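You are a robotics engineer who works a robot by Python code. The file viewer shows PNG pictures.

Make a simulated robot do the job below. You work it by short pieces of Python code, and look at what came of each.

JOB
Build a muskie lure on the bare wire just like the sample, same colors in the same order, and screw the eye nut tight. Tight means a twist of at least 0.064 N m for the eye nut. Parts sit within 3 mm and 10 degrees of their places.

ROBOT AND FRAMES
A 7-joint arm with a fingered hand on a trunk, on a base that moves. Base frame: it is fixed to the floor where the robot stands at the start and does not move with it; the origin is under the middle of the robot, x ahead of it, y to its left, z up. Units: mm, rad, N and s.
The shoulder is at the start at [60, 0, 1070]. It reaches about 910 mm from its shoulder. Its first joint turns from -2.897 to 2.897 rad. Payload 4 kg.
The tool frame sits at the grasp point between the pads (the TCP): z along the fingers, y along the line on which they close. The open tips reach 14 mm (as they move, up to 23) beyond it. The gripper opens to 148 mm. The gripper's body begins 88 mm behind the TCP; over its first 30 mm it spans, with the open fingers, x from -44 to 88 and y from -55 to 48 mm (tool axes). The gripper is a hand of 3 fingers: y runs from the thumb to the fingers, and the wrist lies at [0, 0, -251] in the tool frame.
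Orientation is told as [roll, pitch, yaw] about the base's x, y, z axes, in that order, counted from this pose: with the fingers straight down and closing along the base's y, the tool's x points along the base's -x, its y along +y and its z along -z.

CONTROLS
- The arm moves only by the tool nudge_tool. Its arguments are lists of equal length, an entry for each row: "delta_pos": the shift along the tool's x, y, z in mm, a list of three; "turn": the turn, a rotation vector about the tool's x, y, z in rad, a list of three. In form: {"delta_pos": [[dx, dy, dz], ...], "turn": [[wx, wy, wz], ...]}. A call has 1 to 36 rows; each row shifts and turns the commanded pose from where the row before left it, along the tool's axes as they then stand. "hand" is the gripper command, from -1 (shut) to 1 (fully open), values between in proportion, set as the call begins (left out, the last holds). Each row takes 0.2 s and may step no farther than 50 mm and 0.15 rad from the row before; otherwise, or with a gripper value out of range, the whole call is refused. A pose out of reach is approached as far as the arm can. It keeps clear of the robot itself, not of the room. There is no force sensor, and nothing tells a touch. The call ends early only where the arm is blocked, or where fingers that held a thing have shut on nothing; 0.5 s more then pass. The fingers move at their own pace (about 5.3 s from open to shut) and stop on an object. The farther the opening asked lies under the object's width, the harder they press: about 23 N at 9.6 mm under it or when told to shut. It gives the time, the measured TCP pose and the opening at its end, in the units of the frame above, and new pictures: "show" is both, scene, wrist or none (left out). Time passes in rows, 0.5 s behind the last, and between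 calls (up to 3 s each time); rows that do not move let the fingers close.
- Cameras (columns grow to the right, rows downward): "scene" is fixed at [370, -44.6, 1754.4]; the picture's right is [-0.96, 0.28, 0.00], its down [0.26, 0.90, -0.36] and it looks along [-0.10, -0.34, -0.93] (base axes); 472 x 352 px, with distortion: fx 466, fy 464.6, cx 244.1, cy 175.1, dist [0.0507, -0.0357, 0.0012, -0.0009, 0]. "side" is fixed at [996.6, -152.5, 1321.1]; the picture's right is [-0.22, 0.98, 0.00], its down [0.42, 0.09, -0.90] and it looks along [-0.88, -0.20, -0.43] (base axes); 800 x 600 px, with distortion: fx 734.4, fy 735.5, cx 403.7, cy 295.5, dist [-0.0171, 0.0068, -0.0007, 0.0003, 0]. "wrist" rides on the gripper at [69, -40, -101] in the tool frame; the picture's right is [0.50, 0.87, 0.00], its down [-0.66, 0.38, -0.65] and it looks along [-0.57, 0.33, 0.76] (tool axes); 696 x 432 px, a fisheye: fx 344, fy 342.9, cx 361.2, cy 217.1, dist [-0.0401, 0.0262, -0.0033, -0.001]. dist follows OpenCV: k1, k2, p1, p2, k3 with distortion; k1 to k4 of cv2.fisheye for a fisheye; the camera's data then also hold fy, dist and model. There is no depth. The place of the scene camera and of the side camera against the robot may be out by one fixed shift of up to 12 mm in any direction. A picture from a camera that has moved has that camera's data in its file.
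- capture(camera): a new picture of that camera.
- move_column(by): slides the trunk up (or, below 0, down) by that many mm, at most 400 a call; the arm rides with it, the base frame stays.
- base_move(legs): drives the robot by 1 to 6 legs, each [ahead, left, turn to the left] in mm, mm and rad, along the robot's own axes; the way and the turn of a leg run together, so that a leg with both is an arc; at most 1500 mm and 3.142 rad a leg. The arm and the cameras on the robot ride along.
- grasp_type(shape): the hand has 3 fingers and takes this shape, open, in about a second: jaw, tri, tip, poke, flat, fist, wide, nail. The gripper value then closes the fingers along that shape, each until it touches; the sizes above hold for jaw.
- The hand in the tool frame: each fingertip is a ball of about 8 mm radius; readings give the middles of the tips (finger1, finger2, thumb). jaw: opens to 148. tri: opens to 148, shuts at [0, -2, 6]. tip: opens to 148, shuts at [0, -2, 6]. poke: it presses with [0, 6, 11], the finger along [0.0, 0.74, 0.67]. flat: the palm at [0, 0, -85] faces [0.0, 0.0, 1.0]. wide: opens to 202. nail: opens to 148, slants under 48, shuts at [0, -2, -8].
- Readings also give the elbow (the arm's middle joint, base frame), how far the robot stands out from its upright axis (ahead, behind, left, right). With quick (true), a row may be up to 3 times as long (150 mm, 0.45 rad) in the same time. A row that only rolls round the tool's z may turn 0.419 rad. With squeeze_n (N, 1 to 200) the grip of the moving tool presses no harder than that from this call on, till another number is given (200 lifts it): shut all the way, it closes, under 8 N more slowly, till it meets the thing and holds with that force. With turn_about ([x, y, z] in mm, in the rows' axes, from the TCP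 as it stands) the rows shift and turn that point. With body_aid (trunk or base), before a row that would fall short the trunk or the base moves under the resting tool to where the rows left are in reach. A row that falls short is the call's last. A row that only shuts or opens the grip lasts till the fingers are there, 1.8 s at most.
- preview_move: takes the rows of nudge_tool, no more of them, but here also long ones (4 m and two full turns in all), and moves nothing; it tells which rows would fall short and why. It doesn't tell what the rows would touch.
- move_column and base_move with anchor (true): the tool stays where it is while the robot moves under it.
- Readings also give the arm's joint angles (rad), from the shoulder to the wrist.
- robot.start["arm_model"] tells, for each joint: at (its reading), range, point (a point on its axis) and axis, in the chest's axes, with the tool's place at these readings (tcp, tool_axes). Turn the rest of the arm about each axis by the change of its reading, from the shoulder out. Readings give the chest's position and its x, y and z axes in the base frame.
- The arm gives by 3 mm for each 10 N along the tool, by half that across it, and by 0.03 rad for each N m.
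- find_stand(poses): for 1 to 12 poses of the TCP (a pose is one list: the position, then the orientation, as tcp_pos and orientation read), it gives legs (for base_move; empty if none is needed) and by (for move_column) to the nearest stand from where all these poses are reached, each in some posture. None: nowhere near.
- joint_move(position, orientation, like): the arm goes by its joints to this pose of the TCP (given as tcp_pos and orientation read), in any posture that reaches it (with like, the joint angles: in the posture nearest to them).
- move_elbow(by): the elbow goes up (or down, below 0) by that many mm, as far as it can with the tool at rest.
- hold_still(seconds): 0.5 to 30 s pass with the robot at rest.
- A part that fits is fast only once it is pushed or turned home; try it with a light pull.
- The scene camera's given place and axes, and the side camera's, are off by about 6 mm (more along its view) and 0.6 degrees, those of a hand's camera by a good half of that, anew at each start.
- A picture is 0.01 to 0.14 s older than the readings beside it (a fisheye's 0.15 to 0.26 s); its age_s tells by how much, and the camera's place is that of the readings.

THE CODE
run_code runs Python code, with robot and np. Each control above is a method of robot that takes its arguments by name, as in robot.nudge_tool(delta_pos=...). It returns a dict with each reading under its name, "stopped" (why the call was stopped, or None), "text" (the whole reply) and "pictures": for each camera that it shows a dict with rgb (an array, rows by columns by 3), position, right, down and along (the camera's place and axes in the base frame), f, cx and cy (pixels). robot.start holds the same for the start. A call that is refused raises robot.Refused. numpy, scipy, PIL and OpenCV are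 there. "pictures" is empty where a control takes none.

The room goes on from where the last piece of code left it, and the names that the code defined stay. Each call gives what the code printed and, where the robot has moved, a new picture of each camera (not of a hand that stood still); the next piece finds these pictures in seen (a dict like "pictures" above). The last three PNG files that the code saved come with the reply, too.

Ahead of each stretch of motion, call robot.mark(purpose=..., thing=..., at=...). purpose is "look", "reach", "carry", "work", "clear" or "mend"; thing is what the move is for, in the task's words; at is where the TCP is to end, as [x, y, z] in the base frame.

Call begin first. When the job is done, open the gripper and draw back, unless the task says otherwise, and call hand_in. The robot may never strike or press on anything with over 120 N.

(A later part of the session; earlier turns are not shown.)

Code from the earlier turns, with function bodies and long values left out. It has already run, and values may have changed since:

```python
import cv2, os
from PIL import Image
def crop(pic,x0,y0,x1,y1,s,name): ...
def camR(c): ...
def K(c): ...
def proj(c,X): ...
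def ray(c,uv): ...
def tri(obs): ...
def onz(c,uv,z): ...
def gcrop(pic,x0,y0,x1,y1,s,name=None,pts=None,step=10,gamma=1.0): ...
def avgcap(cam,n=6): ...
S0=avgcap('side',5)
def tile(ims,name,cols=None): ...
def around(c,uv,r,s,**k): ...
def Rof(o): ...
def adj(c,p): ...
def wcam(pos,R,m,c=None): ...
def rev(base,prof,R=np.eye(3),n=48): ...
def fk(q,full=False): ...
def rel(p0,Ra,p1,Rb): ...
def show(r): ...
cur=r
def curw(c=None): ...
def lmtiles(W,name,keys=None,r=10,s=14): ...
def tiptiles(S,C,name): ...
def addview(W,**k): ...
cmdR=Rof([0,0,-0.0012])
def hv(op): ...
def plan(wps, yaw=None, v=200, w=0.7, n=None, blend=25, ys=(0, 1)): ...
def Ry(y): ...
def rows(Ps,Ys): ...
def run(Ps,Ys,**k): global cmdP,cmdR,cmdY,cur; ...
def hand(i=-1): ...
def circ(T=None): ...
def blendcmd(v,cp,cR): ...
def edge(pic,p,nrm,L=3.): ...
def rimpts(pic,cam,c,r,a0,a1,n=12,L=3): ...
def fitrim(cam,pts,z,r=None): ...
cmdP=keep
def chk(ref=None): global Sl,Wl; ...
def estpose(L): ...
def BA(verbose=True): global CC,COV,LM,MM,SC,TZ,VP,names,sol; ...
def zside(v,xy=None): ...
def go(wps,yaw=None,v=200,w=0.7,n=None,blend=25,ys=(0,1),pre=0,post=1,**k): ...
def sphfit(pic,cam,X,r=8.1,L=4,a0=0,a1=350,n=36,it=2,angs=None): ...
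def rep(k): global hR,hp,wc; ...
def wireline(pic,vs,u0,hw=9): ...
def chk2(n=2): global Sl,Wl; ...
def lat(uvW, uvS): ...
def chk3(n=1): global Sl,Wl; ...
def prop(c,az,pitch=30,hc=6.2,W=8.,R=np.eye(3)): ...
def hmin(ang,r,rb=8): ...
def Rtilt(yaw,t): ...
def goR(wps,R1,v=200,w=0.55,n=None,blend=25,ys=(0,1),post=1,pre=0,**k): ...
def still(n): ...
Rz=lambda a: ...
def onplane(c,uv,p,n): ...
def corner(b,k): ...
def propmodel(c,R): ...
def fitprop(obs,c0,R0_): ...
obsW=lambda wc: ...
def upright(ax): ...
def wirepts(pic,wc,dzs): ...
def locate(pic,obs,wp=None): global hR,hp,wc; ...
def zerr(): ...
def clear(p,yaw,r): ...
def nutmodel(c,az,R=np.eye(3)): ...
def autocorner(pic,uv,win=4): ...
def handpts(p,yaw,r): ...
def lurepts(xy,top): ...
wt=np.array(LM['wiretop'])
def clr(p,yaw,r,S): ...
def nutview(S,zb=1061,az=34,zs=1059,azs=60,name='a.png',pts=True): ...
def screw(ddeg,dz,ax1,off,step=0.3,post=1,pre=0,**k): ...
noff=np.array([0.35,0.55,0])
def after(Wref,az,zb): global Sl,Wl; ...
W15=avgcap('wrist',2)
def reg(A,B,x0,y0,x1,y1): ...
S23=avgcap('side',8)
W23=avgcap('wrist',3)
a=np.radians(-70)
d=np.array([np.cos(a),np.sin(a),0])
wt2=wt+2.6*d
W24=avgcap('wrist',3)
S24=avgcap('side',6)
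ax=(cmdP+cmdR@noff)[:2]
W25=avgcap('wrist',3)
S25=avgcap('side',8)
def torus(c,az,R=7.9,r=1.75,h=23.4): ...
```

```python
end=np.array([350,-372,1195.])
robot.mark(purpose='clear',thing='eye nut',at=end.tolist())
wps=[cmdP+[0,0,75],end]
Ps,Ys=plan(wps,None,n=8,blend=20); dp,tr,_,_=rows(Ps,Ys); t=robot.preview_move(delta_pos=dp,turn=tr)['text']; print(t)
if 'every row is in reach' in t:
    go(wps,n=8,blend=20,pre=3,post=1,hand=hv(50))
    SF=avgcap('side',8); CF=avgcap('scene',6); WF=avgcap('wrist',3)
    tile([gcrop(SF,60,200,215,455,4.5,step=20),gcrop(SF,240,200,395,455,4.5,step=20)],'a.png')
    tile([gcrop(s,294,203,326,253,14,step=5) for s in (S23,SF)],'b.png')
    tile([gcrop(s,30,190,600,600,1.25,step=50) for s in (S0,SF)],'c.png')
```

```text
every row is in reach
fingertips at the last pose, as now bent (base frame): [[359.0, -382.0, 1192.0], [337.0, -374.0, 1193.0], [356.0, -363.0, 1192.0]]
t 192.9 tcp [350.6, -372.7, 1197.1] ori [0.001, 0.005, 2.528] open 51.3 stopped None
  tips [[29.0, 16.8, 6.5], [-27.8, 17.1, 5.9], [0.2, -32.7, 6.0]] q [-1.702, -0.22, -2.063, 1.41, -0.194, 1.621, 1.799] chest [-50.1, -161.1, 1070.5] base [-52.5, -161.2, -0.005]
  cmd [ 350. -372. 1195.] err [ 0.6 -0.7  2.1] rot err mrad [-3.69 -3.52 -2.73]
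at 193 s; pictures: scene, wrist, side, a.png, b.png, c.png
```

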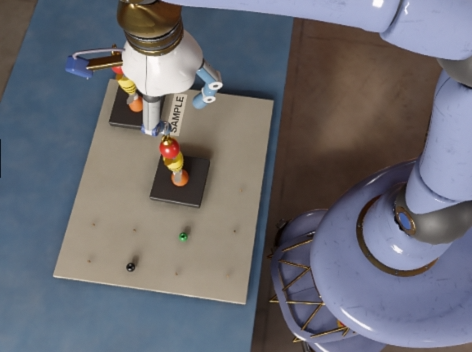

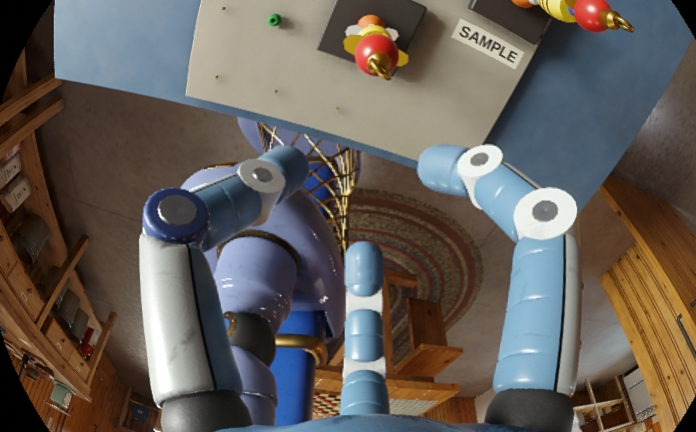

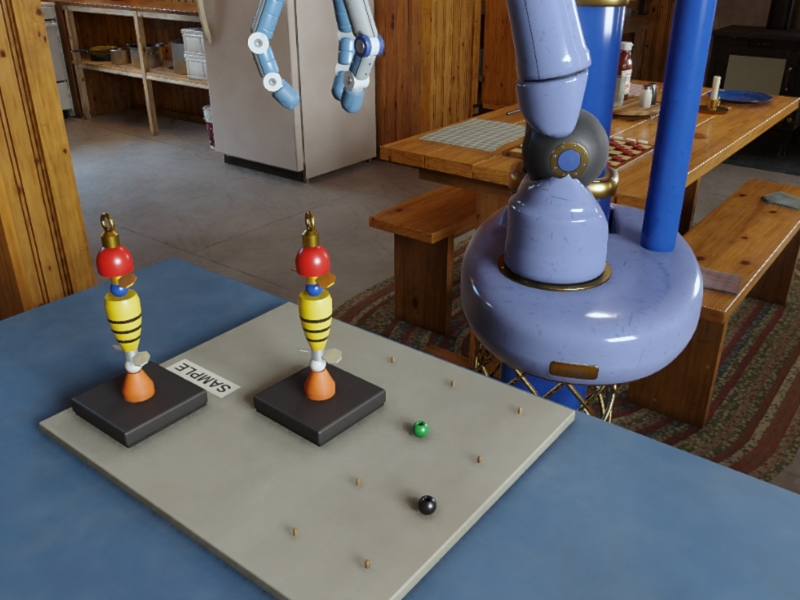

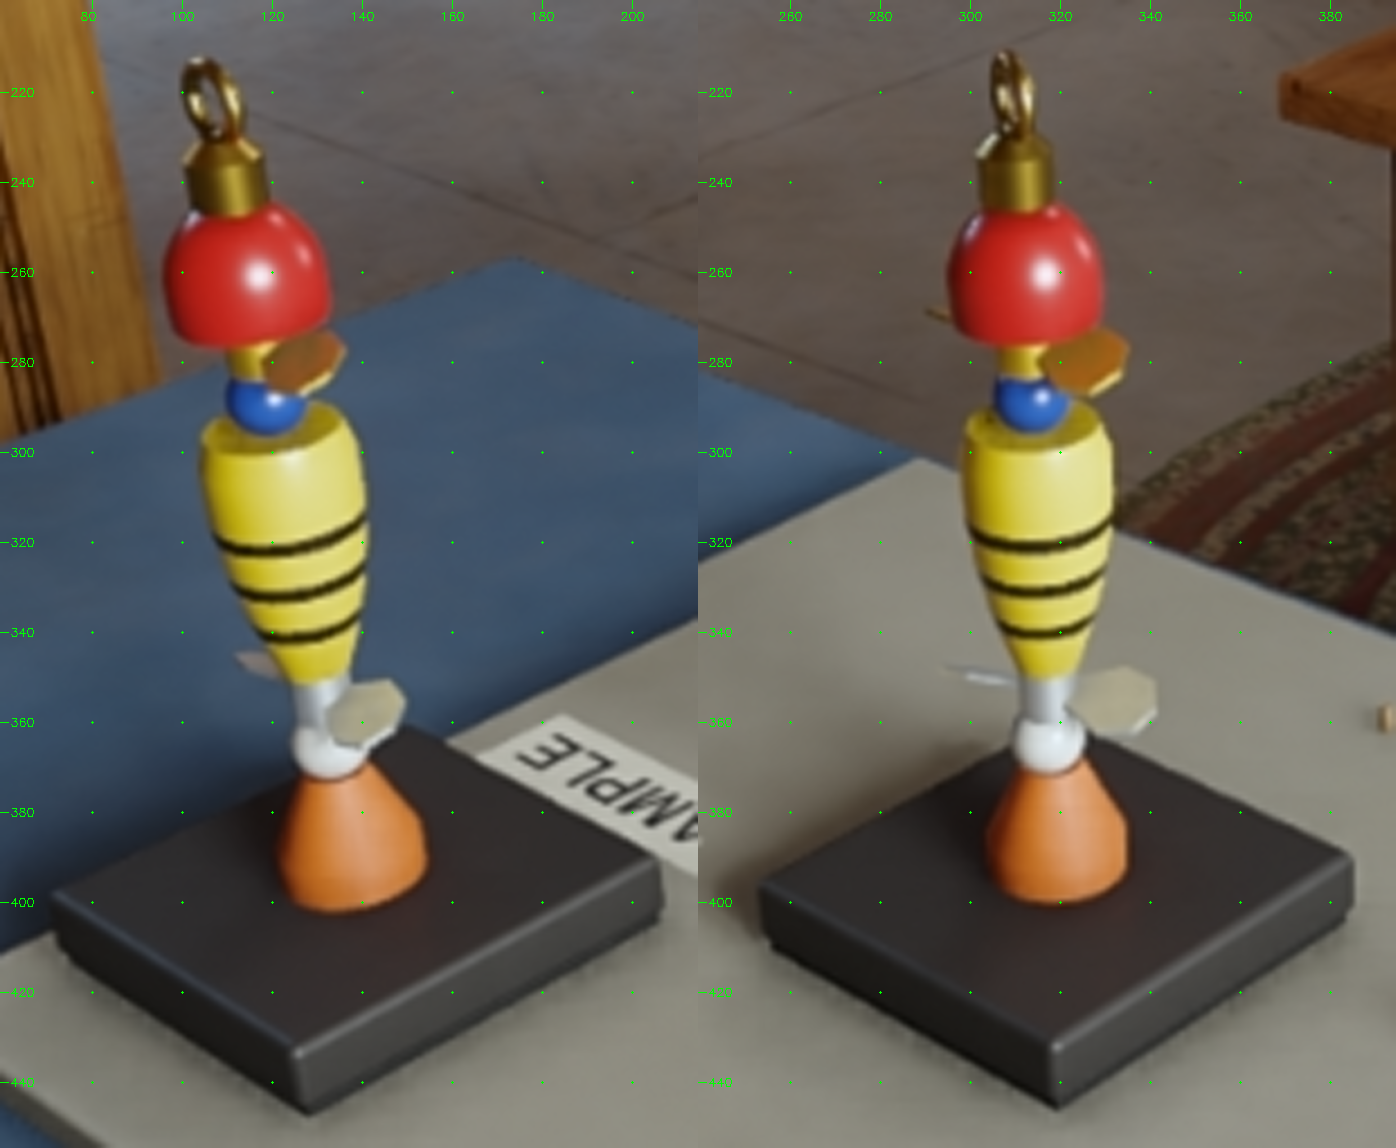

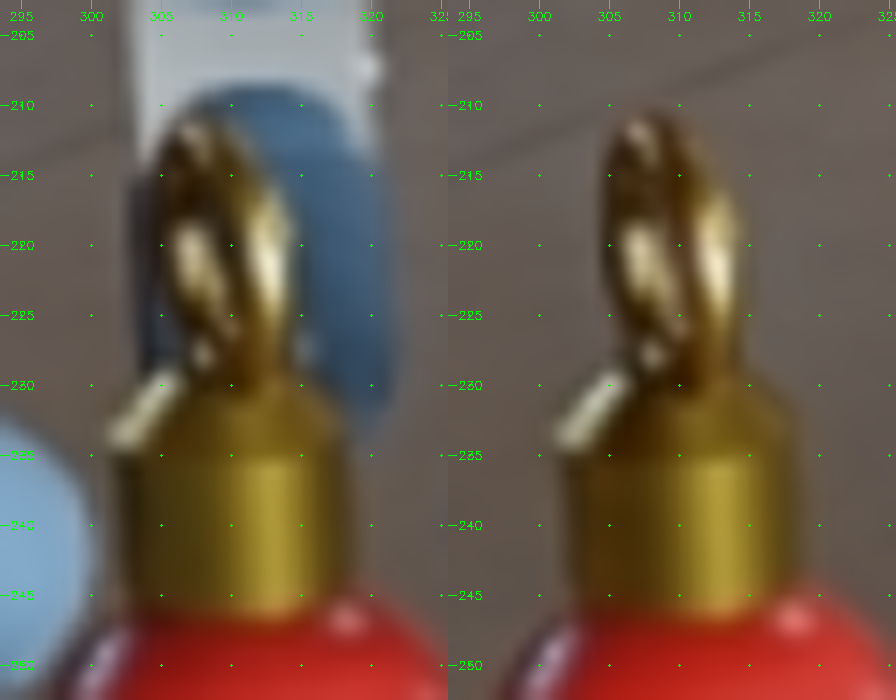

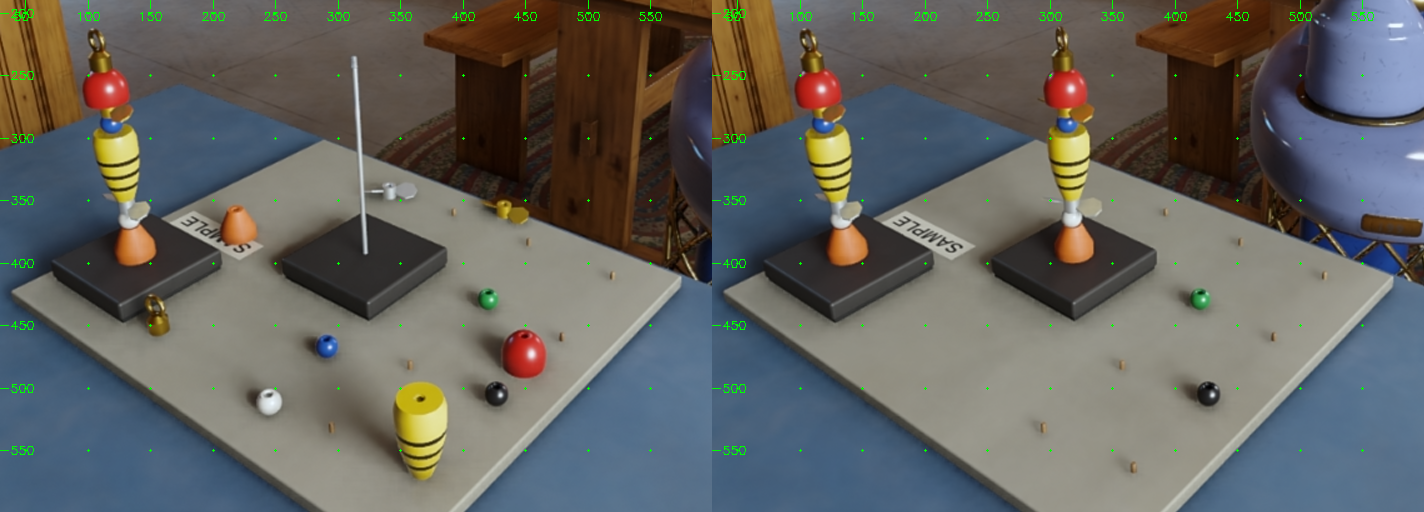

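Request:
hand_in()

```text
Handed in.
```

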